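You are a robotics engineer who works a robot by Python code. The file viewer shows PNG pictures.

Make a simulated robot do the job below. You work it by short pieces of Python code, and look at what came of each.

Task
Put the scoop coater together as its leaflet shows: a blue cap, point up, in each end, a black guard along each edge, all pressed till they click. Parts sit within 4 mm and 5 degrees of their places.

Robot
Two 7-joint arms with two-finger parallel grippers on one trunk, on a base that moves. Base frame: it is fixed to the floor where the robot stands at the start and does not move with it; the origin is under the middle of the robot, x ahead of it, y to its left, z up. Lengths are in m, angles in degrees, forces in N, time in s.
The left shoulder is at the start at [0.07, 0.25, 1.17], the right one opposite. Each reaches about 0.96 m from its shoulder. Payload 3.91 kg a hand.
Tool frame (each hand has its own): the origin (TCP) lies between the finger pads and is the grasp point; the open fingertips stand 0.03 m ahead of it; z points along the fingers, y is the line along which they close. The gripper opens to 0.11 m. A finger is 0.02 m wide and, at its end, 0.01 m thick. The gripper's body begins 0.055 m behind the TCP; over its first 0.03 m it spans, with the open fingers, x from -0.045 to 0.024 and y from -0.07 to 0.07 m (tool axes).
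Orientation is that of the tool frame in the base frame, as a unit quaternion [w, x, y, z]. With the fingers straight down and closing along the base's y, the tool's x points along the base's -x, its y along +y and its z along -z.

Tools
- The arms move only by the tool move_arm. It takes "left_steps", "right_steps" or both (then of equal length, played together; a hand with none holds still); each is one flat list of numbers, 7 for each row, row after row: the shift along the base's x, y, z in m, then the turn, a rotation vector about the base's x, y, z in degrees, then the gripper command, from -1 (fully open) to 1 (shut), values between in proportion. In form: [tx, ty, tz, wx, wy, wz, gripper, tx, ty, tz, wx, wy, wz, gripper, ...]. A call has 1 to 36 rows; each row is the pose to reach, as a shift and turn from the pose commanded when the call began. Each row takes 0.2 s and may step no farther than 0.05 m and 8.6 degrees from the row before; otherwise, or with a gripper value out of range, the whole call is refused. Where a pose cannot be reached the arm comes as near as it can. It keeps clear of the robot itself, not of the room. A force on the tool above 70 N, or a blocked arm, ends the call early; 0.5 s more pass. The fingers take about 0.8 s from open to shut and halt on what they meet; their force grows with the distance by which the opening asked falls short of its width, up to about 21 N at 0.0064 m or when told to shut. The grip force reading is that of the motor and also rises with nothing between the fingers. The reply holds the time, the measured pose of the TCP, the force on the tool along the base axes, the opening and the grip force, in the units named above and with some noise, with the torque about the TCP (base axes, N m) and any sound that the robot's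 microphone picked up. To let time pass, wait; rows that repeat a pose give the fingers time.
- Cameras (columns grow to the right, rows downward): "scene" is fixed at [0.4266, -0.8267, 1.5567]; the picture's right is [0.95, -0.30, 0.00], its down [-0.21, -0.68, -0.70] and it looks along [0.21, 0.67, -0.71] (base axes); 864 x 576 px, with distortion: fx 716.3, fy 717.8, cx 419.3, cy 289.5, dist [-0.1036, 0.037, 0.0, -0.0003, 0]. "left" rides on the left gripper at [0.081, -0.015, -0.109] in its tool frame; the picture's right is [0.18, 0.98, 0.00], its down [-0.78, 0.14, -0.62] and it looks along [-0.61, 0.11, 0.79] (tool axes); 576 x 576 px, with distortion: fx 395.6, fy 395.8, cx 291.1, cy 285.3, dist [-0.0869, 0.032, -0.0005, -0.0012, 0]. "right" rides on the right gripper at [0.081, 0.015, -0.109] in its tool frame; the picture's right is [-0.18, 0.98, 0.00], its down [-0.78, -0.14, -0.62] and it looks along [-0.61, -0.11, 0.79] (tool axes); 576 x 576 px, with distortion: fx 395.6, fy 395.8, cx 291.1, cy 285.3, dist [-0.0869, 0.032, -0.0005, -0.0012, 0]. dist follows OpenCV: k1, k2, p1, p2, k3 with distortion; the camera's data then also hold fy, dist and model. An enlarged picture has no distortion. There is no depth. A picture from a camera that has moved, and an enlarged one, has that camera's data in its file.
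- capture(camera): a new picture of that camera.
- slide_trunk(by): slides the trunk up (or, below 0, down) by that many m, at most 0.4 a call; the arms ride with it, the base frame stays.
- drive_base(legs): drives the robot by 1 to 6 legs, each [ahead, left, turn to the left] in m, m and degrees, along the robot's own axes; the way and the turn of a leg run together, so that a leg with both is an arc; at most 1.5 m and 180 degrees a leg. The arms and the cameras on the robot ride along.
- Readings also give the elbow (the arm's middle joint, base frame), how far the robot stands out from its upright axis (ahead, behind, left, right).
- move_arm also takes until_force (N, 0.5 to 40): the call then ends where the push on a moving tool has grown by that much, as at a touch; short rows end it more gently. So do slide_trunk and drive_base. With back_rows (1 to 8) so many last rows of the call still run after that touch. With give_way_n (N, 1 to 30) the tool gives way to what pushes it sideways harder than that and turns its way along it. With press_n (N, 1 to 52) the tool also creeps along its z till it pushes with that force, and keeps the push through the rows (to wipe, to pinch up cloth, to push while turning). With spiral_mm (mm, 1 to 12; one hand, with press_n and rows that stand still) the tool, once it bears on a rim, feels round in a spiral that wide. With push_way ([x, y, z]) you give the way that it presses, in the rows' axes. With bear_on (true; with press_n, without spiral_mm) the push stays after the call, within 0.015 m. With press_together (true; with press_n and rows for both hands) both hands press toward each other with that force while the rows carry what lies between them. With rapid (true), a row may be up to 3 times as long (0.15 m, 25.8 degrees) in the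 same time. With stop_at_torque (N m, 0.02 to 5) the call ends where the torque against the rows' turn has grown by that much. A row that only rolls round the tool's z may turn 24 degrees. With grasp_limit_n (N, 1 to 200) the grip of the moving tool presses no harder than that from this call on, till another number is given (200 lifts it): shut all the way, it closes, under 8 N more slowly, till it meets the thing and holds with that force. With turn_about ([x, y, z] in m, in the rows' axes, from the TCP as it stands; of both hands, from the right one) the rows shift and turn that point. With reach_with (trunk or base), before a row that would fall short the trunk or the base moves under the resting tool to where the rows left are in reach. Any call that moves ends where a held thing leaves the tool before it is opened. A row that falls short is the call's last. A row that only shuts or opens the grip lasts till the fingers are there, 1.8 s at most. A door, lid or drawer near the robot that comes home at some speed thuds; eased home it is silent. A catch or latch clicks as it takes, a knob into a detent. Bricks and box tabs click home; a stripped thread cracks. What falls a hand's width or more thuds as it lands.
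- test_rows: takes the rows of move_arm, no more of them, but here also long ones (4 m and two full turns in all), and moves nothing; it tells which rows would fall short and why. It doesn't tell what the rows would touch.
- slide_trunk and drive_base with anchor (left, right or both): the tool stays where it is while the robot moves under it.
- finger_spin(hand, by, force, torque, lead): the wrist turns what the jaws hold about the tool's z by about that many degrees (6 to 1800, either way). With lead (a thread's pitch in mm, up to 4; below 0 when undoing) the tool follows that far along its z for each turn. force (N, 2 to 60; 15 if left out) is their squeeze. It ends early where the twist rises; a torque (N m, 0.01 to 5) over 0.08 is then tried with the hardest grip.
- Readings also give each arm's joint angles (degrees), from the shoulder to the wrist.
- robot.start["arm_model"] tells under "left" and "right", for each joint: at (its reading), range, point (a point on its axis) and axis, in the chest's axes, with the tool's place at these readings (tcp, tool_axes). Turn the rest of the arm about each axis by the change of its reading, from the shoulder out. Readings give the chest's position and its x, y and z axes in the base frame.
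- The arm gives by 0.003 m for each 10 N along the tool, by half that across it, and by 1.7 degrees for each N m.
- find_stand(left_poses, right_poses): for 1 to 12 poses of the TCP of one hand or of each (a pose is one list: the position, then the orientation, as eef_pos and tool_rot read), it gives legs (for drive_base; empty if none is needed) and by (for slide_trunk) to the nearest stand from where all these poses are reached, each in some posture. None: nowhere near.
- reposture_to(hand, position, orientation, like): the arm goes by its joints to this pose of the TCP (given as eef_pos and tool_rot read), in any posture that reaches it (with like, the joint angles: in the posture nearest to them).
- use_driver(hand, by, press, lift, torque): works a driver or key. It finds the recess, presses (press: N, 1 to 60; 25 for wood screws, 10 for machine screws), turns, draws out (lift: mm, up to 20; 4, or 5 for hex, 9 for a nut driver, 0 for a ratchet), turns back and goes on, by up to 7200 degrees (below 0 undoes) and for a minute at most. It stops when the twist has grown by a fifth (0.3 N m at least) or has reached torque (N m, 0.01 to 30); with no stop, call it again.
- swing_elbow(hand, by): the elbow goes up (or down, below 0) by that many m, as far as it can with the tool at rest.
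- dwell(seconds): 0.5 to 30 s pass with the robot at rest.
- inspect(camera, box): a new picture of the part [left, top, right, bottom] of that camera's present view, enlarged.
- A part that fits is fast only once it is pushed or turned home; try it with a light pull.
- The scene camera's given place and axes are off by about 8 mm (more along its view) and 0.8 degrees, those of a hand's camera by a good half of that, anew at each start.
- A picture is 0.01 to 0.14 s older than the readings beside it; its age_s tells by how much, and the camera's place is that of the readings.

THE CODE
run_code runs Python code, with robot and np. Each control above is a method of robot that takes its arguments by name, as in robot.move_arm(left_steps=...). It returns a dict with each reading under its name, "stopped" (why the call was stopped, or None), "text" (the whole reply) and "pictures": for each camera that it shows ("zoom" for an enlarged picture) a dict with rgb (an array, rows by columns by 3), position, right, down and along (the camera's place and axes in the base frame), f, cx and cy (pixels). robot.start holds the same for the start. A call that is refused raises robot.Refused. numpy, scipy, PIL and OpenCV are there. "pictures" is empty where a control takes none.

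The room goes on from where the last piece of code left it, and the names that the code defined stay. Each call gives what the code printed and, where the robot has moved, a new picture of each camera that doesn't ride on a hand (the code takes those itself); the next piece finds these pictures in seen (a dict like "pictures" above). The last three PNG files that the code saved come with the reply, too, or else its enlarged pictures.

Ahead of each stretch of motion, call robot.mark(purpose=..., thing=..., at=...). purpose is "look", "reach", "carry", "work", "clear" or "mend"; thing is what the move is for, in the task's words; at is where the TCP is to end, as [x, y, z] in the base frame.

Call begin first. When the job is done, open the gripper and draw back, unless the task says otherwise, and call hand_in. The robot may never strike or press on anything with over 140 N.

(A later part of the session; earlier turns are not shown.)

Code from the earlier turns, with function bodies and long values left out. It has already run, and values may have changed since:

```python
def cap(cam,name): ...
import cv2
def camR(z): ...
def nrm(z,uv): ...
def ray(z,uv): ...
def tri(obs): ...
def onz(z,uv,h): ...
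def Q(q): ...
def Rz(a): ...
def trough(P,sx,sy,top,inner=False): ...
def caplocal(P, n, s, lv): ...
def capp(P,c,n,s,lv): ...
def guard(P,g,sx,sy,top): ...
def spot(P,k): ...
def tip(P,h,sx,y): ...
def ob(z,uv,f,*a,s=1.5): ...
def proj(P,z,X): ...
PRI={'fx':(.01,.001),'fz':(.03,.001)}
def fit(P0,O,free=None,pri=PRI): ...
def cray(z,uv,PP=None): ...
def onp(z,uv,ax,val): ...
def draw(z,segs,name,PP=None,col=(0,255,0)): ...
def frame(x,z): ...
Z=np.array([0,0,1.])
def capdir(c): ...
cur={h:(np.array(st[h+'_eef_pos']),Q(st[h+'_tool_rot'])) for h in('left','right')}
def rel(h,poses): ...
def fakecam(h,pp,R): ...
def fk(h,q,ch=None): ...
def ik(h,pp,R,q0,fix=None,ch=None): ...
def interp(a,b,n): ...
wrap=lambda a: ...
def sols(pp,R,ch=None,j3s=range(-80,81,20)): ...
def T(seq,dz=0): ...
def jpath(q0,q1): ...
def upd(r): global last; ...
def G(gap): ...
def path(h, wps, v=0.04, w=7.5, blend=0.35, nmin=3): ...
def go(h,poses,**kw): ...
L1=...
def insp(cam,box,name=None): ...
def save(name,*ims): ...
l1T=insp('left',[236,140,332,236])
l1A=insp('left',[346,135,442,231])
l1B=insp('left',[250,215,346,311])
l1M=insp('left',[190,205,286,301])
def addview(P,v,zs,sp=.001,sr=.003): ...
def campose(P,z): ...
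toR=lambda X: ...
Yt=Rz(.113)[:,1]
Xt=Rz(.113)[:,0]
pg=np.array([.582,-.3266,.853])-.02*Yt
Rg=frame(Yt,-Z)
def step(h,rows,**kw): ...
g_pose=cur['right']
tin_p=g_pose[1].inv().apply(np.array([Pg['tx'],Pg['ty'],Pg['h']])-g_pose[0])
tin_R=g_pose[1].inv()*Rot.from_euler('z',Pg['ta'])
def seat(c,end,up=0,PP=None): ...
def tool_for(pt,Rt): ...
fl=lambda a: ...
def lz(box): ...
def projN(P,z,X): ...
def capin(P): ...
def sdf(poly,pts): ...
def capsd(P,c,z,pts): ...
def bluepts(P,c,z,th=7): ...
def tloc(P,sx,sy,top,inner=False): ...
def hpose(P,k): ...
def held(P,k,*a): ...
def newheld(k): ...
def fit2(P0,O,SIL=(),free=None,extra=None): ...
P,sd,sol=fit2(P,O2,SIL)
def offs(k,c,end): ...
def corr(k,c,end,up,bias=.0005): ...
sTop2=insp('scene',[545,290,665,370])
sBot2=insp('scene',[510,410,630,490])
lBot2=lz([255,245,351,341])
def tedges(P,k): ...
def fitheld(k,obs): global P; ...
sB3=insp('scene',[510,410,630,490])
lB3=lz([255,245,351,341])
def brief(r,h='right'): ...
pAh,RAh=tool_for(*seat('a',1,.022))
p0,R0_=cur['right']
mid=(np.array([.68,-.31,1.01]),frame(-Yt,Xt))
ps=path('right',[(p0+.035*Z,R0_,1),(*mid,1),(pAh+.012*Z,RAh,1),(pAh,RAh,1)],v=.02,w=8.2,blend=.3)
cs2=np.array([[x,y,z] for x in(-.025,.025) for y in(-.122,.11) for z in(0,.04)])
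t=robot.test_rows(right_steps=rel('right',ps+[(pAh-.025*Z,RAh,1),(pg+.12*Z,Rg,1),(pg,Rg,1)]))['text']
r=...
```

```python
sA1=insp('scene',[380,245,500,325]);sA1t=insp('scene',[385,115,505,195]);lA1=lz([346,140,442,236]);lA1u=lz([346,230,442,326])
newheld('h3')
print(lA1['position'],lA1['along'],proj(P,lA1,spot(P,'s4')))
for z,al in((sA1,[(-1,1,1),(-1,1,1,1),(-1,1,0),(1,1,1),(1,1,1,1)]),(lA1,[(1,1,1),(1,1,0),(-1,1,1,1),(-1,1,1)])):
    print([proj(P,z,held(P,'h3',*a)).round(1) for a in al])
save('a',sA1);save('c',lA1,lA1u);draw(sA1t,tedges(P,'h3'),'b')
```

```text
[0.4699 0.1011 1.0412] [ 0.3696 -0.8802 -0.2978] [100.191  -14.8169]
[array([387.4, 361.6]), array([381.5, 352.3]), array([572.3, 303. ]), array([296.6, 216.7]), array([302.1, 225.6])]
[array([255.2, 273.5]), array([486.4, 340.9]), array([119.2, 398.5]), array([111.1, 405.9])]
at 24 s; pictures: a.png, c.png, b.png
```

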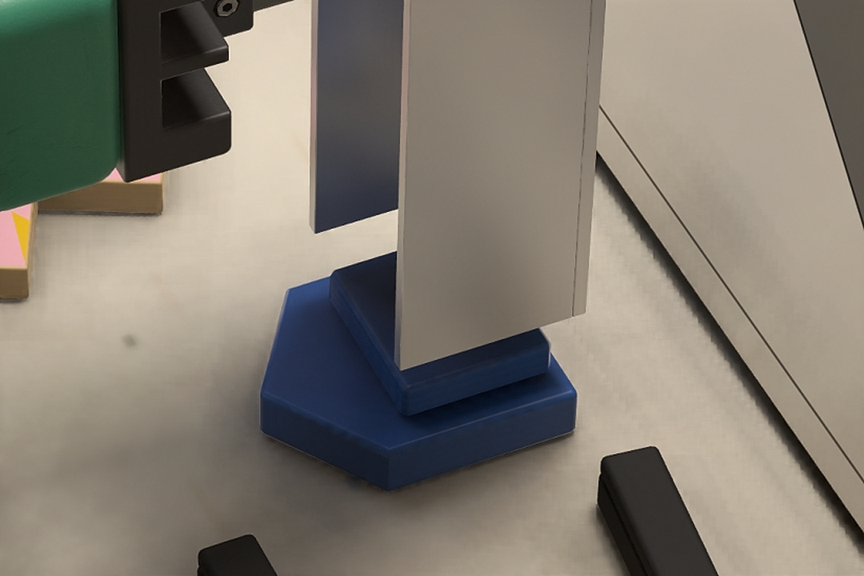

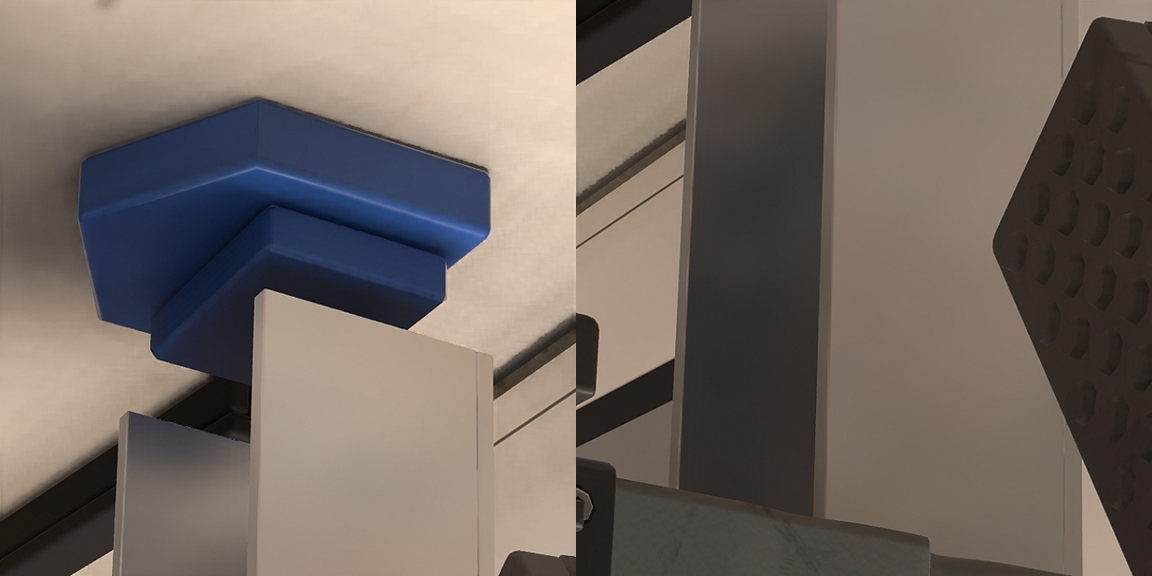

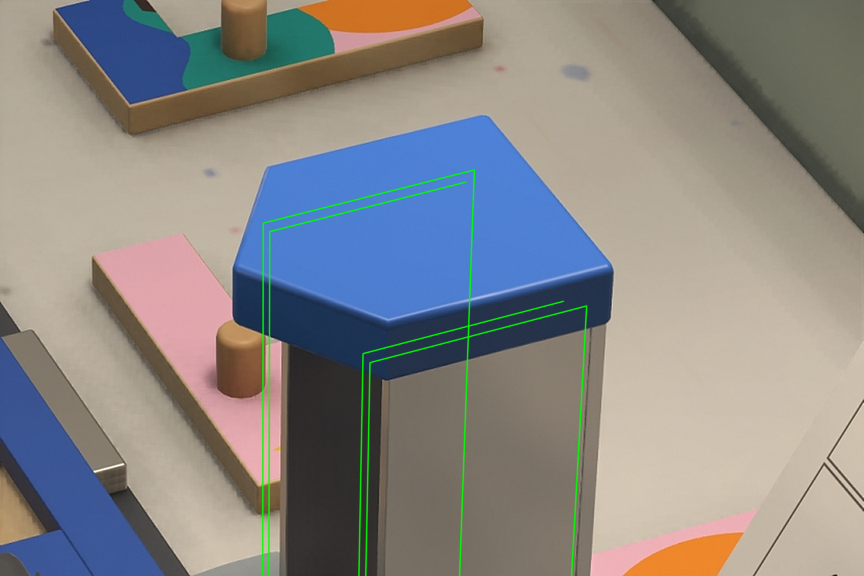

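```python
def blob(z,uv,R=26):
    g=z['rgb'][...,1].astype(np.float32);d=(cv2.GaussianBlur(g,(0,0),9)-cv2.GaussianBlur(g,(0,0),3))/cv2.GaussianBlur(g,(0,0),9)
    x,y=int(round(uv[0])),int(round(uv[1]));x0,y0=max(x-R,1),max(y-R,1);w=d[y0:min(y+R,d.shape[0]-1),x0:min(x+R,d.shape[1]-1)];j,i=np.unravel_index(w.argmax(),w.shape);j+=y0;i+=x0
    sub=lambda a,b,c:.5*(a-c)/(a-2*b+c)
    return np.array([i+sub(*d[j,i-1:i+2]),j+sub(*d[j-1:j+2,i])]),float(d[j,i])
LS={}
for k,z in dict(s1=l1T,s3=l1T,s4=l1A,s5=l1B,s7=l1M,s8=l1M).items():
    uv,s=blob(z,proj(P,z,spot(P,k)),8);LS[k]=(onp(z,uv,2,P['h']),s)
def lz(box,view='L1'):
    z=insp('left',box)
    for k in('position','right','down','along'): z[k]=L1[k]
    z['view']=view;return z
def lzat(X,view='L1',n=96):
    u,v=proj(P,L1,X);return lz([u-n/2,v-n/2,u+n/2,v+n/2],view)
fixp=lambda P,X:X
def regleft(v,sil=()):
    global P
    for i in range(6): P[f'{v}_{i}']=P[f'L1_{i}'];PRI[f'{v}_{i}']=(P[f'L1_{i}'],.0007 if i<3 else .0015)
    Os=[]
    for k,(X,s0) in LS.items():
        z=lzat(X,v);e=proj(P,z,X);uv,s=blob(z,e,12);ok=.6*s0<s<1.6*s0 and np.abs(uv-e).max()<10;print(k,(uv-e).round(1),round(s/s0,2),ok,end=' | ')
        if ok: Os.append((z,uv,fixp,(X,),.7))
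    P,_,s=fit2(P,Os,sil,free=[f'{v}_{i}' for i in range(6)]);print('\n',s.fun[:2*len(Os)].round(1))
for z in(lA1,lA1u):
    z.pop('_R',None);z['view']='L3'
    for k in('position','right','down','along'): z[k]=L1[k]
regleft('L3')
q=bluepts(P,'a',lA1,4);e=capsd(P,'a',lA1,q);print(len(q),e.mean(),e.std())
def topcap(P,k,end,n,s,lv):
    u,v,w=caplocal(P,n,s,lv);pt,Rt=hpose(P,k);return pt+Rt.apply([v,end*(P['TL']/2+P['T']-w),u])
def fitheld(k,obs,caps=()):
    global P
    Oh=[(z,np.array(uv,float),held,(k,)+a,1.2) for z,uv,a in obs]+[(z,np.array(uv,float),topcap,(k,)+a,3) for z,uv,a in caps]
    P,sd,s=fit2(P,Oh,free=[f'{k}_{i}' for i in range(6)]);print(s.fun.round(1),[round(float(P[f'{k}_{i}']),4) for i in range(6)])
fitheld('h3',[(sA1,(401,370),(-1,1,1)),(sA1,(394,361),(-1,1,1,1)),(sA1,(586,313),(-1,1,0)),(sA1,(309,225),(1,1,1)),(sA1,(316,234),(1,1,1,1)),(lA1,(265,289),(1,1,1)),(lA1,(255,297),(1,1,1,1)),(lA1,(493,356),(1,1,0)),(lA1,(130,411),(-1,1,1,1)),(lA1,(120,419),(-1,1,1))],
 [(sA1t,(233,265),(-1,'pt',1,0)),(sA1t,(387,322),(-1,'sh',-1,0)),(sA1t,(614,266),(-1,'ba',-1,0)),(sA1t,(488,114),(-1,'ba',1,0)),(sA1t,(267,167),(-1,'sh',1,0))])
offs('h3','a',1);print(corr('h3','a',1,.011))
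```

```text
s1 [-1.5  2.1] 1.18 True | s3 [-1.6  0.5] 1.07 True | s4 [-3.1  1.8] 1.04 True | s5 [-1.2 -0.3] 1.06 True | s7 [-1.7 -0.5] 0.69 True | s8 [-0.9 20.3] 9.95 False | 
 [-0.4 -0.6 -0.4 -0.1  0.6  0.3 -0.4  0.2  0.8  0.4]
115 -0.3114287114888689 1.057952718492151
[-0.6  0.4  0.4  0.1 -0.6 -0.5  0.7  0.3 -0.5  0.2  0.3 -0.   0.3  0.8  0.2 -0.3 -1.1  0.3  0.4 -0.3  0.3  0.5  0.3  0.2 -0.4 -0.4 -0.6 -0.3  0.2
 -0.1  1.2 -0.8 -0.7 -0.1  0.1 -0.3] [0.0023, -0.0016, -0.0015, -0.0009, 0.0011, -0.0033]

end offset mm [ 2.3976  0.2748 18.7108] rot [-0.2823  0.0465 -0.1328]
(array([-0.002 , -0.0009, -0.0077]), array([ 0.2823, -0.0465,  0.1328]))
at 24 s; pictures: 093_zoom.png, 094_zoom.png, 095_zoom.png
```

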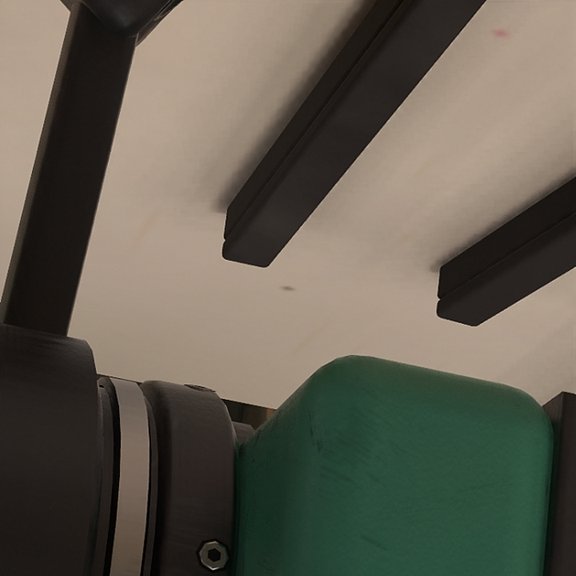

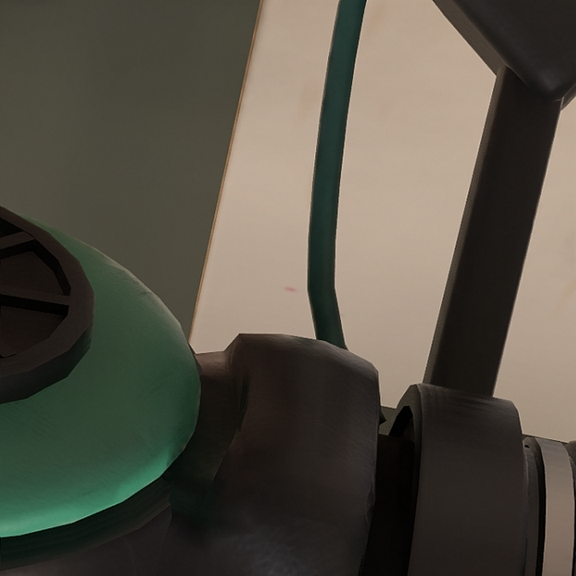

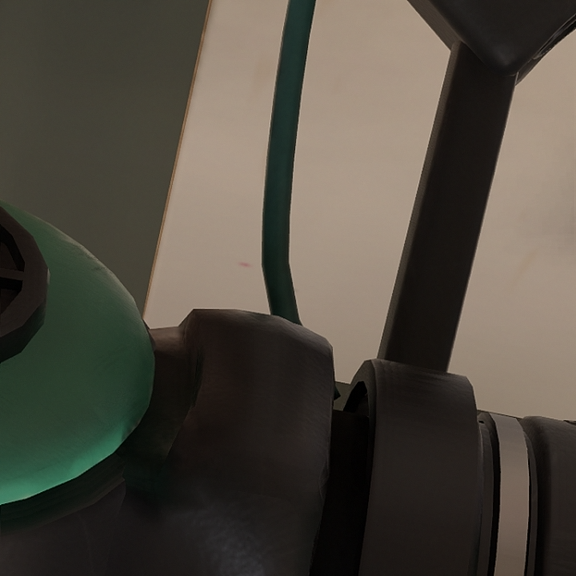

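```python
d,w=corr('h3','a',1,.0115)
r=step('right',[[*(d*[a,a,b]),*(w*a),1] for a,b in((.7,.45),(1,.85),(1,1))]);brief(r)
newheld('h4')
for i in range(6): P[f'h4_{i}']=P[f'h3_{i}'];PRI[f'h4_{i}']=(P[f'h3_{i}'],.001 if i<3 else .002)
regleft('L4')
sA2=insp('scene',[380,245,500,325]);lA2=lz([346,140,442,236],'L4')
for z,al in((sA2,[(-1,1,1),(-1,1,1,1),(-1,1,0),(1,1,1),(1,1,1,1)]),(lA2,[(1,1,1),(1,1,0),(-1,1,1,1),(-1,1,1)])):
    print([proj(P,z,held(P,'h4',*a)).round(1) for a in al])
offs('h4','a',1)
save('a',sA2);save('b',lA2)
```

```text
{'stopped': None, 'time': 25.3, 'right_eef_pos': [0.6587, -0.1639, 0.9719], 'right_tool_rot': [0.706, -0.036, 0.706, 0.042], 'right_wrist_force': [0.1, 0.4, -2.4], 'right_wrist_torque': [-0.06, 0.04, -0.02], 'right_finger_gap': 0.0438, 'right_finger_force': 21.2, 'right_joint angles': [15.3, 17.7, -24.6, 115.4, -21.2, -40.1, 39.7], 'right_elbow': [0.1888, -0.3669, 0.8065]}
s1 [-1.9  1.5] 1.12 True | s3 [-2.   0.3] 1.08 True | s4 [-2.9  1.5] 1.06 True | s5 [-1.8 -0.7] 0.9 True | s7 [-12.1  -5.8] 4.75 False | s8 [31.1 -3.2] 7.42 False | 
 [-0.2 -0.3 -0.1 -0.1  0.2  0.1  0.1  0.4]
[array([393.6, 404.2]), array([387.8, 394.8]), array([577.6, 346. ]), array([303.8, 257.6]), array([309.3, 266.6])]
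[array([257.6, 238.3]), array([484.1, 306.2]), array([122.5, 363.1]), array([114.4, 370.6])]

end offset mm [ 1.0408 -0.1323 10.2222] rot [ 0.2032  0.0723 -0.1331]
at 25 s; pictures: scene, a.png, b.png
```

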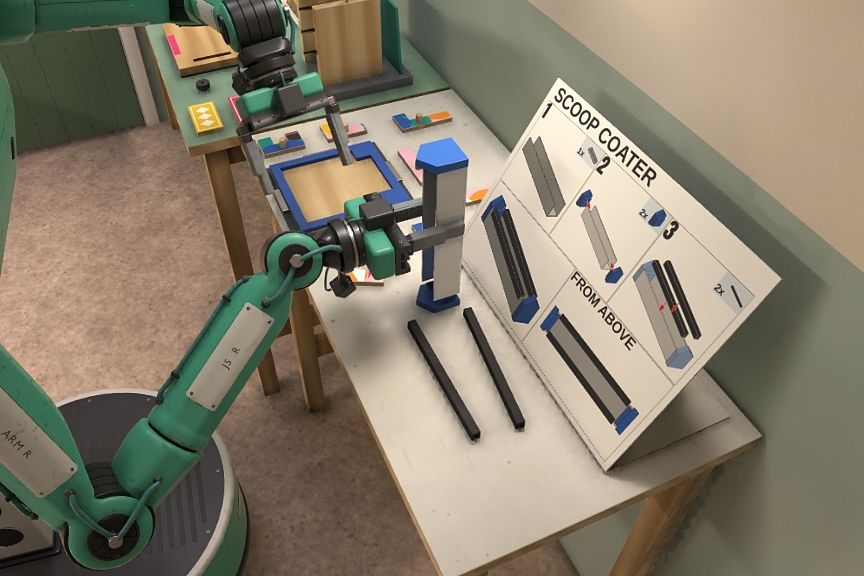

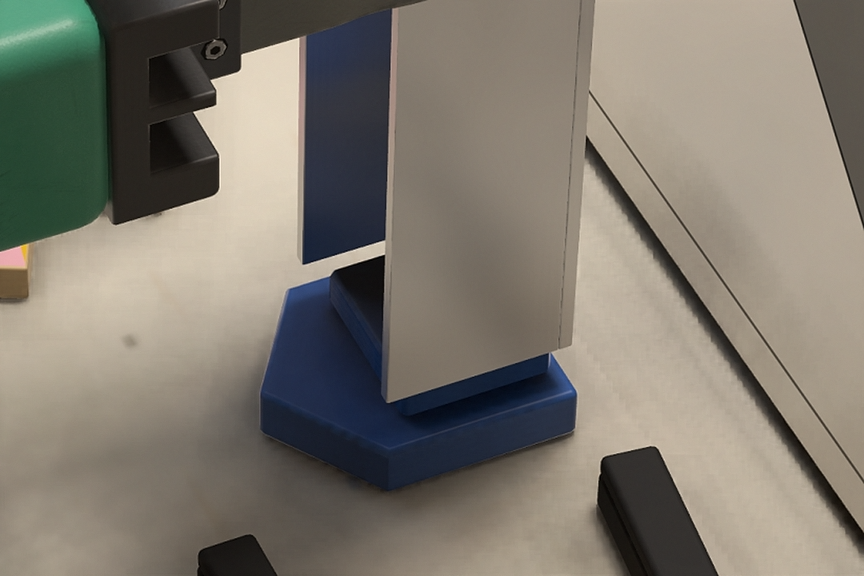

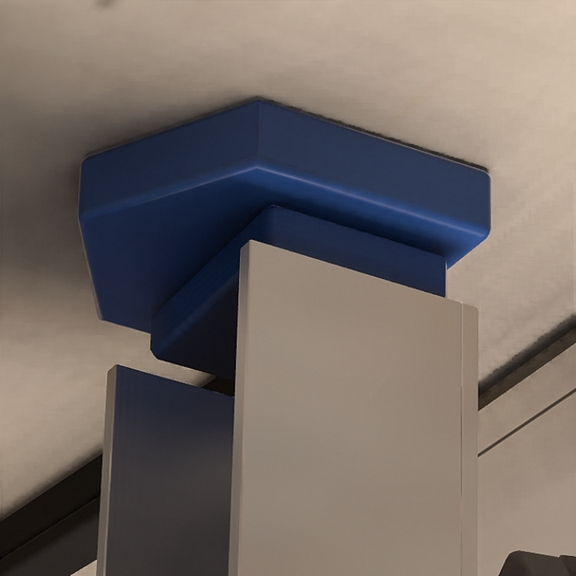

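```python
fitheld('h4',[(sA2,(388,403),(-1,1,1)),(sA2,(381,394),(-1,1,1,1)),(sA2,(572,345),(-1,1,0)),(sA2,(297,257),(1,1,1)),(sA2,(303,265),(1,1,1,1)),(lA2,(250,239),(1,1,1)),(lA2,(241,247),(1,1,1,1)),(lA2,(478,307),(1,1,0)),(lA2,(117,364),(-1,1,1,1)),(lA2,(107,372),(-1,1,1))])
offs('h4','a',1);d,w=corr('h4','a',1,0,.0008);print(d,w)
if np.abs(d[:2]).max()<.002:
    robot.mark(purpose='work',thing='second blue cap, pressed into the trough end till it clicks',at=fl(cur['right'][0]+d))
    r=step('right',[[d[0],d[1],-k,*w,1] for k in(.0007,.0025,.005,.007,.009,.011,.0125,.014,.0155)],until_force=18);brief(r)
    sA3=insp('scene',[380,245,500,325]);lA3=lz([346,140,442,236],'L4');save('a',sA3,lA3)
```

```text
[-0.6  0.2  0.4 -0.2 -0.4 -0.   0.5 -0.3  0.1  0.5  0.5 -0.1 -0.2  0.9 -0.1 -0.1 -0.8 -0.1  0.9 -0.5 -1.2  0.1  0.6 -0.1  0.1  0.2] [0.0011, -0.0015, -0.0008, -0.0012, 0.0013, -0.0029]

end offset mm [-0.2448 -0.0631 10.83  ] rot [ 0.1873  0.0878 -0.1125]
[ 0.0008  0.0005 -0.0108] [-0.1873 -0.0878  0.1125]
{'stopped': None, 'time': 27.3, 'right_eef_pos': [0.6587, -0.1633, 0.9619], 'right_tool_rot': [0.708, -0.037, 0.704, 0.04], 'right_wrist_force': [0.3, -0.2, 8.5], 'right_wrist_torque': [-0.1, 0.09, 0.01], 'right_finger_gap': 0.0438, 'right_finger_force': 20.7, 'right_joint angles': [14.3, 17.1, -24.3, 114.1, -22.7, -38.1, 40.1], 'right_elbow': [0.1814, -0.3605, 0.8023], 'heard': 'snap'}
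at 27 s; pictures: scene, a.png
```

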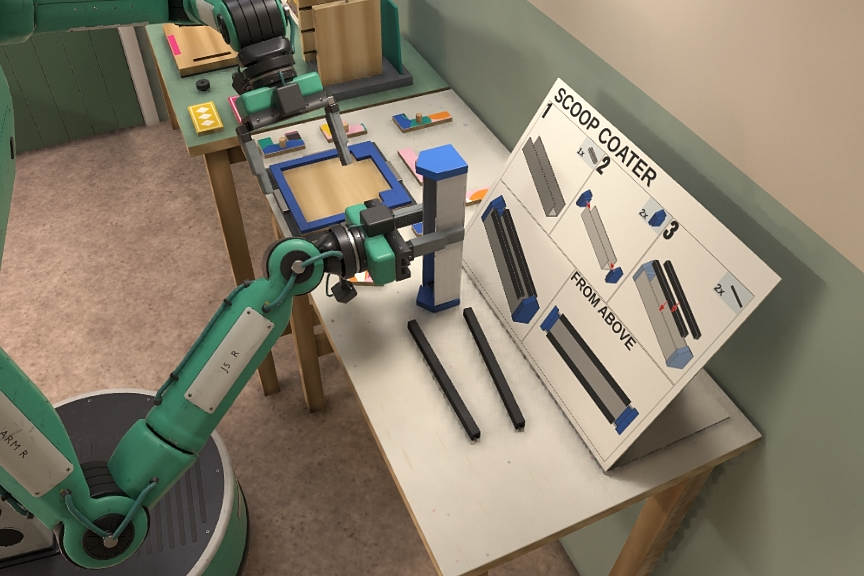

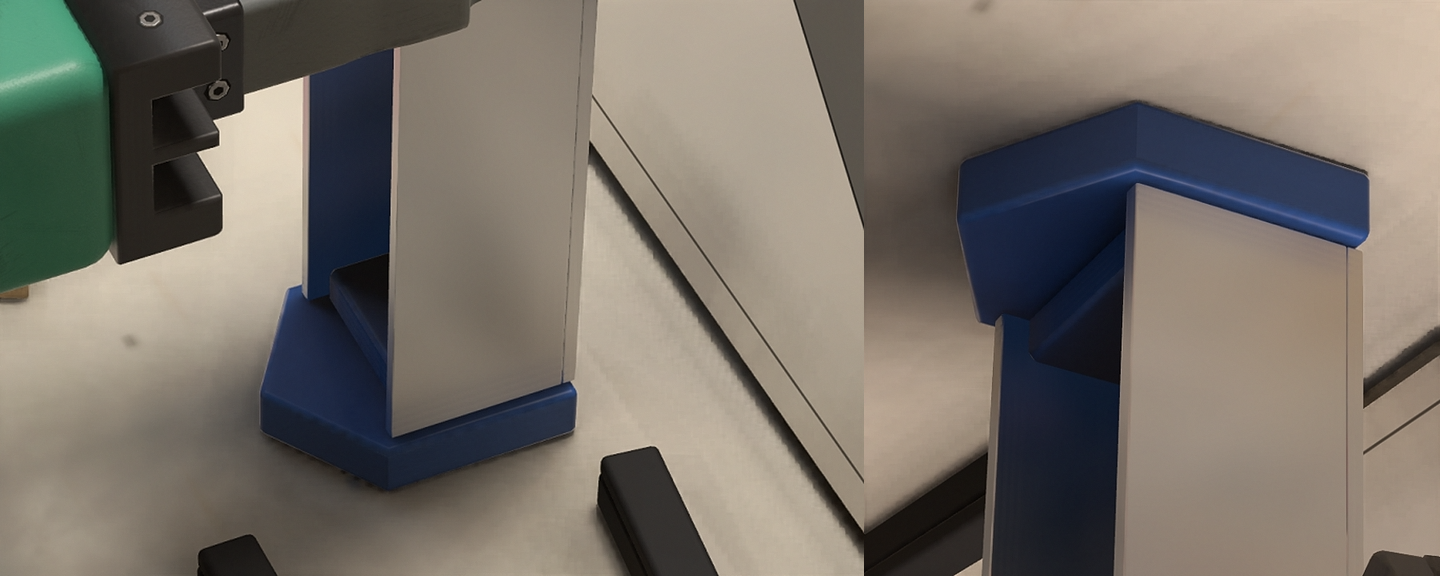

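```python
pset=g_pose[0]-.012*Xt;Rset=frame(Rz(.11)[:,1],-Z)
p0,R0_=cur['right']
ps=path('right',[(p0+.04*Z,R0_,1),(pset+.075*Z,Rset,1),(pset+.012*Z,Rset,1)],v=.022,w=8,blend=.3)
cs2=np.array([[x,y,z] for x in(-.025,.025) for y in(-.122,.122) for z in(0,.05)])
print(len(ps),[round(float((a+R.apply(tin_p+tin_R.apply(cs2)))[:,2].min()),3) for a,R,g in ps])
print('ymax',max(float((a+R.apply(tin_p+tin_R.apply(cs2)))[:,1].max()) for a,R,g in ps),'cam z',min((a+R.apply([.11,.015,-.12]))[2] for a,R,g in ps))
pG1=np.array([P['g1x'],P['g1y'],.852]);RG1=frame(Rz(P['g1a'])[:,1],-Z);pG2=np.array([P['g2x'],P['g2y'],.852]);RG2=frame(Rz(P['g2a'])[:,1],-Z)
t=robot.test_rows(right_steps=rel('right',ps+[(pset,Rset,1),(pset+.06*Z,Rset,1),(pG1,RG1,1),(pset+.06*Z,Rset,1),(pG2,RG2,1)]))['text'];print(t)
if t.startswith('every'):
    robot.mark(purpose='carry',thing='scoop coater trough with both caps, back on the table',at=fl(pset))
    r=go('right',ps);brief(r)
    if r['stopped'] is None and 'heard' not in r:
        e=pset-cur['right'][0];w=(Rset*cur['right'][1].inv()).as_rotvec(degrees=True);print(e,w)
        r=step('right',[[e[0],e[1],k,*w,1] for k in np.linspace(-.004,e[2]-.003,4)],until_force=5);brief(r)
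    l=cap('left','l');c=cap('right','c')
```

```text
22 [0.829, 0.845, 0.854, 0.85, 0.844, 0.84, 0.837, 0.836, 0.837, 0.839, 0.843, 0.848, 0.854, 0.861, 0.869, 0.877, 0.885, 0.889, 0.878, 0.858, 0.841, 0.832]
ymax -0.13411517168580167 cam z 0.8597479412159662
every row is in reach
{'stopped': None, 'time': 35.0, 'right_eef_pos': [0.5714, -0.3485, 0.8604], 'right_tool_rot': [0.001, 0.666, 0.746, 0.003], 'right_wrist_force': [-0.2, -0.3, -2.9], 'right_wrist_torque': [-0.08, -0.02, -0.02], 'right_finger_gap': 0.0438, 'right_finger_force': 20.7, 'right_joint angles': [59.9, 57.2, -67.6, 101.4, 73.6, -89.2, 124.5], 'right_elbow': [0.2744, -0.5761, 1.0586]}
[ 0.0008  0.001  -0.0072] [-0.1796  0.3147 -0.183 ]
{'stopped': "stopped in row 4 (right hand): the force on the tool changed by as much as was asked; the commanded pose now lies on the row's line, as far along as the tool got", 'time': 36.5, 'right_eef_pos': [0.5728, -0.3472, 0.8538], 'right_tool_rot': [0.001, 0.67, 0.743, 0.0], 'right_wrist_force': [0.1, -0.4, -2.0], 'right_wrist_torque': [0.05, -0.02, -0.05], 'right_finger_gap': 0.0438, 'right_finger_force': 21.0, 'right_joint angles': [59.5, 56.6, -67.7, 100.6, 73.2, -89.2, 124.9], 'right_elbow': [0.2744, -0.5722, 1.0582]}
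at 36 s; pictures: scene, l.png, c.png
```

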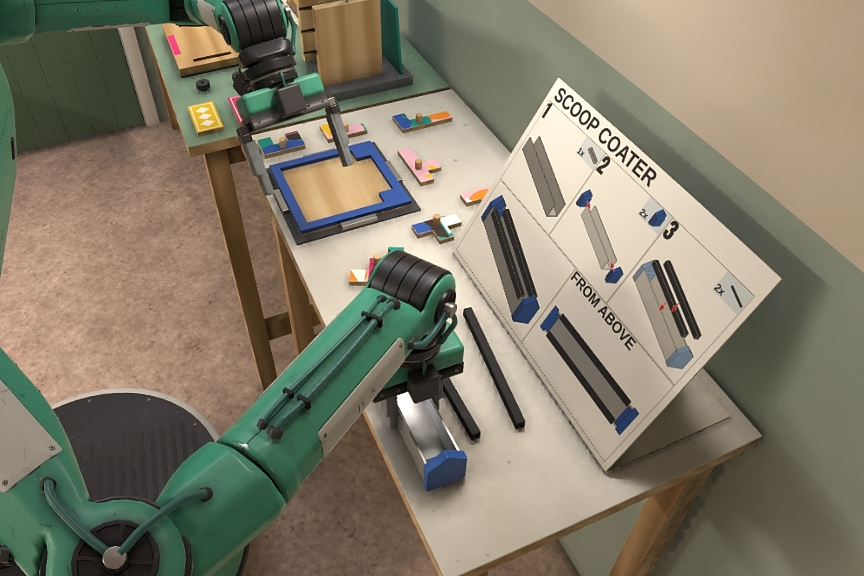

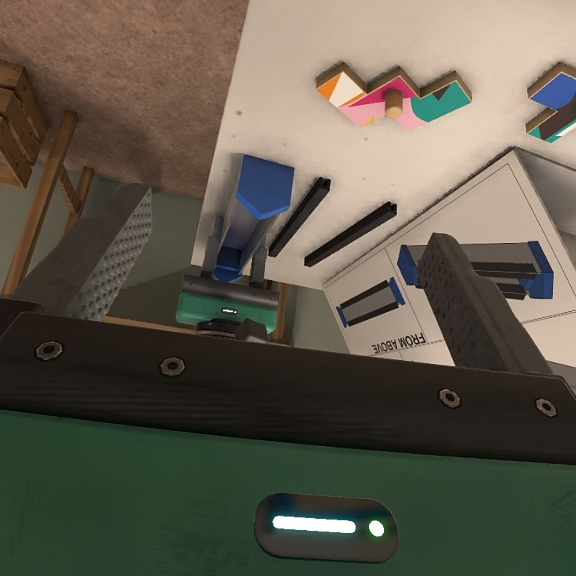

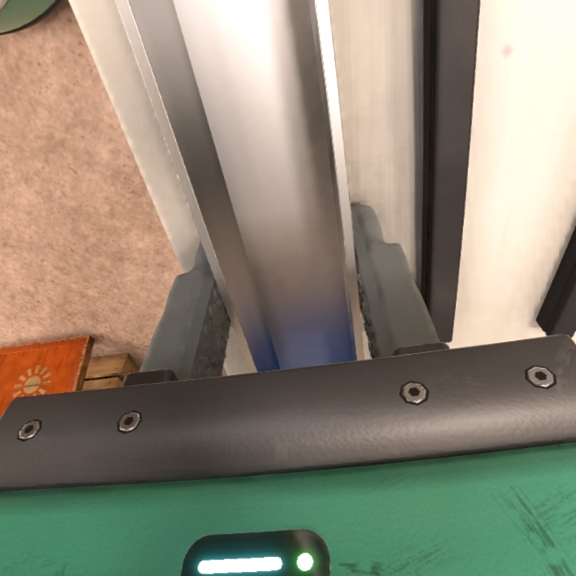

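```python
set_pose=cur['right']
robot.mark(purpose='clear',thing='scoop coater trough',at=fl(cur['right'][0]+.055*Z))
r=step('right',[[0,0,0,0,0,0,G(.057)]]);brief(r)
pG1=np.array([P['g1x']+.0003,P['g1y'],.8517]);RG1=frame(Rz(P['g1a']-.002)[:,1],-Z)
p0,R0_=cur['right']
ps=path('right',[(p0+.058*Z,R0_,G(.057)),(pG1+.06*Z,RG1,G(.026)),(pG1,RG1,G(.026))],v=.017,blend=.3)
for a,R,g in ps: print(a,round(.055*(1-g),3))
robot.mark(purpose='reach',thing='first black guard',at=fl(pG1))
r=go('right',ps);brief(r)
c=cap('right','c');l=lz([200,140,360,300]);s=insp('scene',[395,380,560,490]);save('a',s,l)
```

```text
{'stopped': None, 'time': 37.0, 'right_eef_pos': [0.573, -0.3468, 0.8537], 'right_tool_rot': [0.0, 0.67, 0.743, 0.001], 'right_wrist_force': [0.1, -0.1, -0.4], 'right_mean force': [0.14, 0.09, -0.57], 'right_wrist_torque': [0.03, -0.02, 0.01], 'right_finger_gap': 0.0566, 'right_finger_force': 0.1, 'right_joint angles': [59.5, 56.5, -67.7, 100.5, 73.2, -89.2, 124.9], 'right_elbow': [0.277, -0.5705, 1.0578]}
[ 0.573  -0.3468  0.8603] 0.057
[ 0.573  -0.3468  0.8735] 0.057
[ 0.573  -0.3468  0.8901] 0.057
[ 0.5747 -0.3455  0.9045] 0.057
[ 0.5823 -0.3394  0.9113] 0.052
[ 0.5948 -0.3294  0.9117] 0.045
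[ 0.6077 -0.3191  0.9117] 0.037
[ 0.62   -0.3093  0.9108] 0.03
[ 0.6269 -0.3038  0.9031] 0.026
[ 0.628  -0.3029  0.8881] 0.026
[ 0.628  -0.3029  0.8715] 0.026
[ 0.628  -0.3029  0.8583] 0.026
[ 0.628  -0.3029  0.8517] 0.026
{'stopped': None, 'time': 40.1, 'right_eef_pos': [0.6291, -0.3011, 0.8641], 'right_tool_rot': [-0.003, 0.667, 0.745, -0.005], 'right_wrist_force': [-2.0, -3.3, 25.7], 'right_wrist_torque': [-0.07, 0.57, 0.0], 'right_finger_gap': 0.0264, 'right_finger_force': 1.3, 'right_joint angles': [63.7, 46.0, -68.2, 89.9, 72.4, -92.6, 123.8], 'right_elbow': [0.3339, -0.5245, 1.049]}
at 40 s; pictures: scene, c.png, a.png
```

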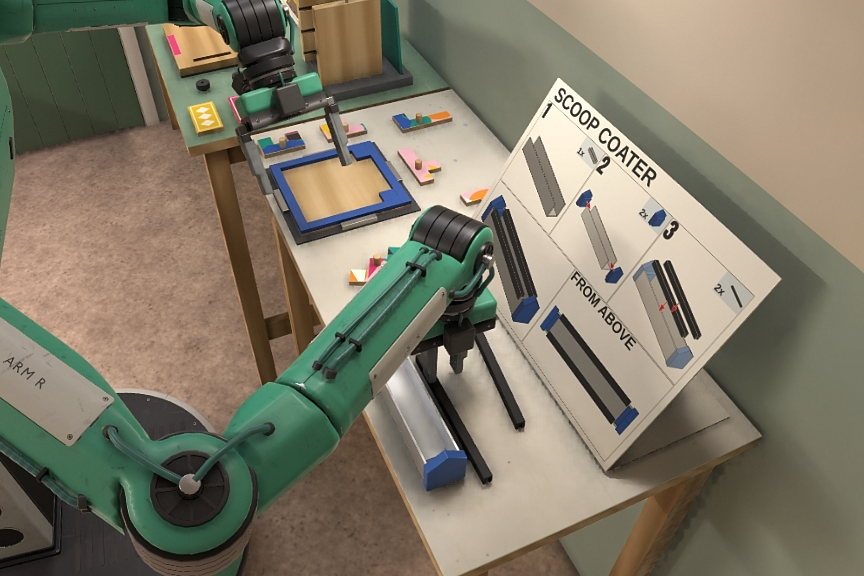

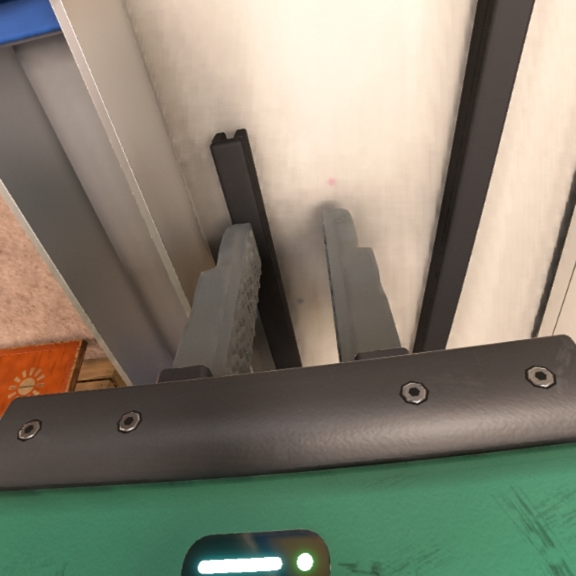

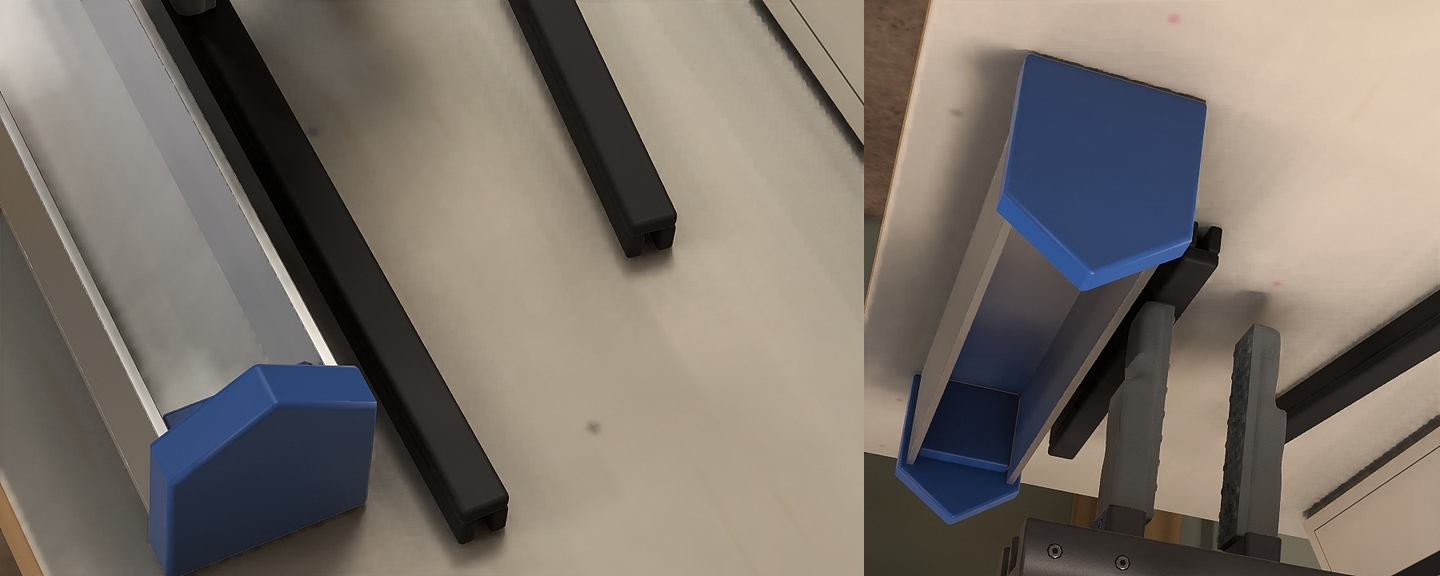

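```python
def regleft(v,sil=()):
    global P
    # coarse shift from the puzzle piece, then the table's spots
    f=robot.capture(camera='left')['pictures']['left']
    g=lambda z:cv2.resize(z['rgb'][50:140,300:480].astype(np.float32),None,fx=6,fy=6,interpolation=cv2.INTER_CUBIC)
    m=cv2.matchTemplate(g(f),g(L1)[40:-40,40:-40],cv2.TM_CCOEFF_NORMED);sh=np.array(cv2.minMaxLoc(m)[3])-40;print('shift',sh)
    for i in range(6): P[f'{v}_{i}']=P[f'L1_{i}'];PRI[f'{v}_{i}']=(P[f'L1_{i}'],.0012 if i<3 else .003)
    Os=[]
    for k,(X,s0) in LS.items():
        z=lzat(X,v);e=proj(P,z,X);uv,s=blob(z,e+sh,10);ok=.6*s0<s<1.6*s0 and np.abs(uv-e-sh).max()<8;print(k,(uv-e).round(1),round(s/s0,2),ok,end=' | ')
        if ok: Os.append((z,uv,fixp,(X,),.7))
    P,_,s=fit2(P,Os,sil,free=[f'{v}_{i}' for i in range(6)]);print('\n',s.fun[:2*len(Os)].round(1))
regleft('L5')
s5=insp('scene',[405,420,525,500]);l5=lz([225,145,321,241],'L5');l5b=lz([195,210,291,306],'L5');r5=insp('right',[180,100,370,290])
save('a',s5);save('b',l5,l5b);save('c',r5)
```

```text
shift [13  7]
s1 [16.3  7.2] 1.03 True | s3 [17.8  3.9] 0.94 True | s4 [14.1  4.8] 0.98 True | s5 [-529.2   19.2] 1.11 False | s7 [19.2  4. ] 0.29 False | s8 [6.2 6.2] -1.05 False | 
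 [-0.1 -0.2 -0.4  0.   0.4  0.1]
at 40 s; pictures: a.png, b.png, c.png
```

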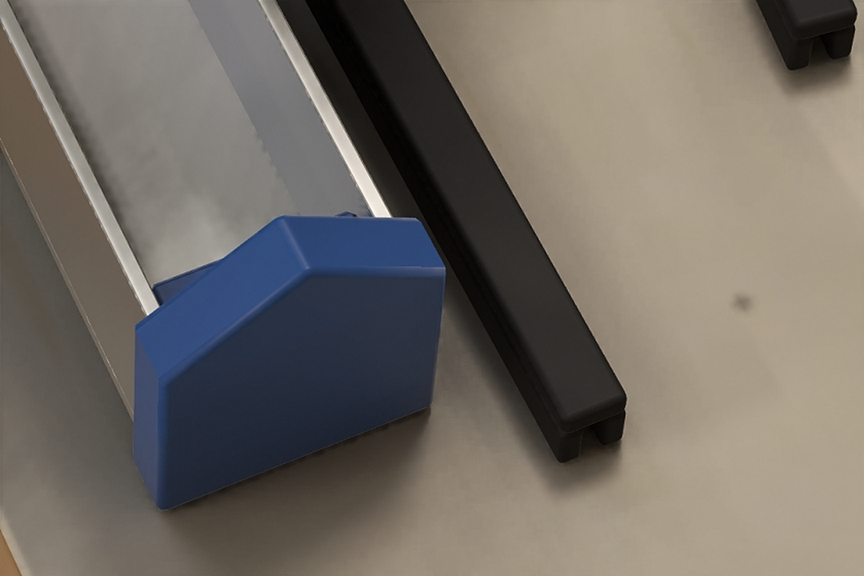

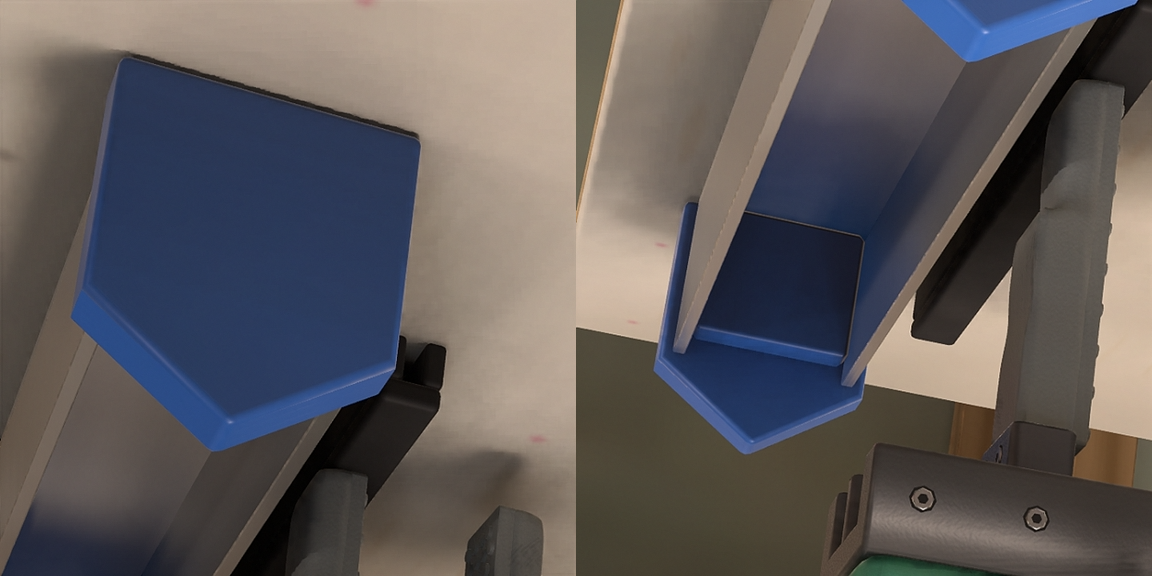

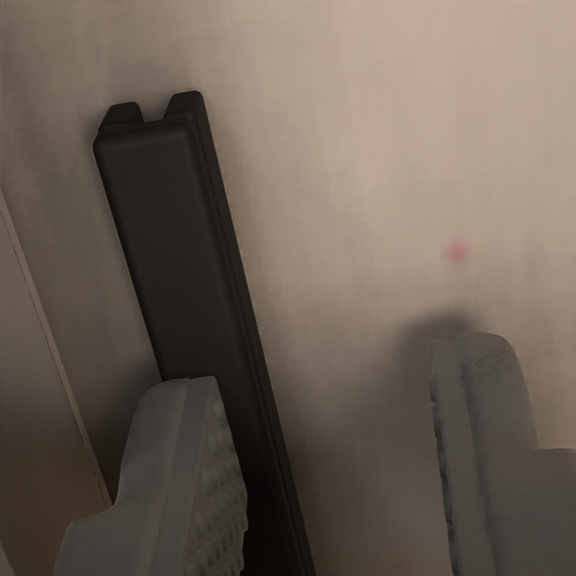

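```python
def tcap(P,end,n,s,lv):
    u,v,w=caplocal(P,n,s,lv);return np.array([P['tx'],P['ty'],P['h']])+Rz(P['ta'])@np.array([v,end*(P['TL']/2+P['T']-w),u])
Pold=dict(P);P['tx']-=.011;P['g1y']-=.05;P['g1x']-=.01
A=lambda z,uv,f,*a,s=2:(z,np.array(uv,float),f,a,s)
O5=[A(s5,(162,512),tcap,-1,'ba',-1,0),A(s5,(431,408),tcap,-1,'ba',1,0),A(s5,(445,266),tcap,-1,'sh',1,0),A(s5,(308,264),tcap,-1,'pt',1,0),A(s5,(162,379),tcap,-1,'sh',-1,0),A(s5,(136,325),tcap,-1,'sh',-1,1),A(s5,(279,214),tcap,-1,'pt',1,1),A(s5,(416,217),tcap,-1,'sh',1,1),
A(l5,(123,56),tcap,1,'ba',-1,0),A(l5,(421,139),tcap,1,'ba',1,0),A(l5,(83,288),tcap,1,'sh',-1,0),A(l5,(396,367),tcap,1,'sh',1,0),A(l5,(226,424),tcap,1,'pt',1,0),A(l5,(212,453),tcap,1,'pt',1,1),A(l5,(70,319),tcap,1,'sh',-1,1),
A(l5b,(78,371),tcap,-1,'sh',-1,0),A(l5b,(168,455),tcap,-1,'pt',1,0),A(l5b,(279,412),tcap,-1,'sh',1,0),A(l5b,(97,351),trough,-1,-1,1),A(l5b,(108,353),trough,-1,-1,1,1),A(l5b,(265,384),trough,1,-1,1,1),A(l5b,(276,386),trough,1,-1,1),
A(s5,(561,422),guard,'g1',-1,-1,1),A(s5,(628,396),guard,'g1',1,-1,1),A(s5,(559,464),guard,'g1',-1,-1,0),A(s5,(622,440),guard,'g1',1,-1,0),A(l5,(447,346),guard,'g1',1,1,0),A(l5,(440,409),guard,'g1',1,1,1),A(l5b,(334,337),guard,'g1',-1,-1,1),A(l5b,(377,345),guard,'g1',1,-1,1),
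A(l5b,(85,245),fixp,LS['s7'][0],s=1),A(l5,(538,439),fixp,LS['s3'][0],s=1)]
for k in('s1','s4'):
    z=lzat(LS[k][0],'L5');O5.append(A(z,blob(z,proj(P,z,LS[k][0]),8)[0],fixp,LS[k][0],s=.7))
P,sd,s=fit2(P,O5,free=['tx','ty','ta','g1x','g1y','g1a']+[f'L5_{i}' for i in range(6)]);print(s.fun.round(1))
print({k:round(float(P[k]),4) for k in['tx','ty','ta','g1x','g1y','g1a']})
toT=lambda X:Rz(P['ta']).T@(np.array(X)-[P['tx'],P['ty'],P['h']])
print('guard ends',toT(guard(P,'g1',0,1,0)),toT(guard(P,'g1',0,-1,0)),'tcp',toT(cur['right'][0]))
print('trough by kinematics',set_pose[0]+set_pose[1].apply(tin_p),(set_pose[1]*tin_R).as_rotvec())
print('g2 check',proj(P,s5,guard(P,'g2',-1,-1,0)),proj(P,s5,guard(P,'g2',1,-1,0)))
# finger profile on its +x face
tp,tR=cur['right'];n=tR.apply([1,0,0])
for uv in[(546,84),(498,80),(490,100),(484,165),(467,172),(458,300),(440,422),(500,432)]:
    o,d=cray(l5b,uv);X=o+d*((tp+.0098*n-o)@n)/(d@n);print(uv,tR.inv().apply(X-tp))
save('a',l5b)
```

```text
[ 0.3  0.8  0.9 -0.9 -0.1  5.2  0.5  5.4  1.4  3.3 -0.7 -0.4 -0.8  0.1 -1.7  0.1  0.1 -1.4 -0.3 -1.2  1.4 -2.4 -0.9 -2.8  1.6 -1.5 -0.5  0.   0.9
  0.3  1.1 -1.3  0.6 -1.3 -1.  -2.5  0.1  0.6  0.3  0.7  0.2  0.7  0.2  0.8  1.3  0.3 -0.2  0.4 -0.3 -0.4 -0.2 -1.2 -0.1  0.5 -0.1  0.4 -0.3 -0.3
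 -0.1  0.1 -0.5  0.5 -0.4  0.4 -2.5  0.6  1.3  0.3  0.6 -1.2 -0.2 -0.4 -3.2  1. ]
{'tx': 0.572, 'ty': -0.3279, 'ta': 0.1041, 'g1x': 0.6203, 'g1y': -0.3625, 'g1a': 0.1061}
guard ends [0.0442 0.0605 0.    ] [ 0.0446 -0.1392  0.    ] tcp [0.0596 0.0207 0.0446]
trough by kinematics [ 0.5715 -0.3282  0.8207] [-0.0014  0.0014  0.1073]
g2 check [788.867   71.2985] [851.0439  54.9351]
(546, 84) [ 0.0098 -0.0143  0.0306]
(498, 80) [ 0.0098 -0.0239  0.0291]
(490, 100) [ 0.0098 -0.025   0.0246]
(484, 165) [ 0.0098 -0.0248  0.0109]
(467, 172) [ 0.0098 -0.0279  0.0087]
(458, 300) [ 0.0098 -0.0268 -0.0173]
(440, 422) [ 0.0098 -0.0276 -0.0417]
(500, 432) [ 0.0098 -0.016  -0.0415]
at 40 s; pictures: a.png
```

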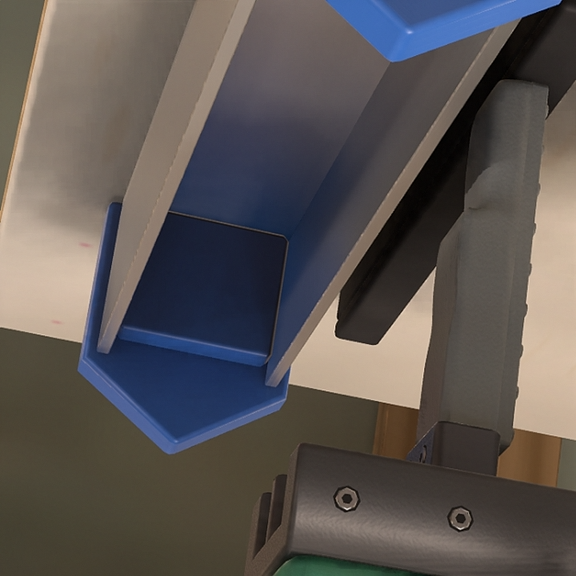

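```python
Xt=Rz(P['ta'])[:,0];Yt=Rz(P['ta'])[:,1]
d=-.0102*Xt-.058*Yt
robot.mark(purpose='mend',thing='first black guard, which had shifted',at=fl(pG1+d))
g=G(.02)
rows=[[0,0,.009,0,0,0,G(.026)],[0,0,.018,0,0,0,G(.026)]]+[[*(-.0102*Xt*b-.058*Yt*a+.019*Z),0,0,-.15*a,g if a>.1 else G(.026)] for a,b in((.06,0),(.25,.15),(.5,.4),(.75,.7),(.93,.92),(1,1))]
r=step('right',rows);brief(r)
regleft('L6')
l6=lzat(cur['right'][0]-.025*Z-.01*Xt,'L6');r6=insp('right',[180,120,380,320]);s6=insp('scene',[380,360,545,470])
print(toT(cur['right'][0]))
save('a',l6,r6);save('b',s6)
```

```text
{'stopped': None, 'time': 42.0, 'right_eef_pos': [0.623, -0.3617, 0.8713], 'right_tool_rot': [-0.002, 0.667, 0.745, 0.0], 'right_wrist_force': [-0.4, -0.6, 0.4], 'right_wrist_torque': [0.02, -0.02, 0.0], 'right_finger_gap': 0.0201, 'right_finger_force': 0.0, 'right_joint angles': [62.8, 52.2, -65.9, 90.3, 73.8, -91.9, 118.1], 'right_elbow': [0.3062, -0.5558, 1.0599]}
shift [9 2]
s1 [11.   5.2] 1.03 True | s3 [13.2  4.2] 1.03 True | s4 [10.2  2.8] 1.0 True | s5 [ 7.7 25.2] 5.32 False | s7 [14.8  5.1] 0.74 True | s8 [ 13.4 -10.4] -0.29 False | 
 [-0.  -0.1 -0.5 -0.4  0.4  0.3  0.   0.2]
[ 0.0472 -0.0389  0.0518]
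at 42 s; pictures: scene, a.png, b.png
```

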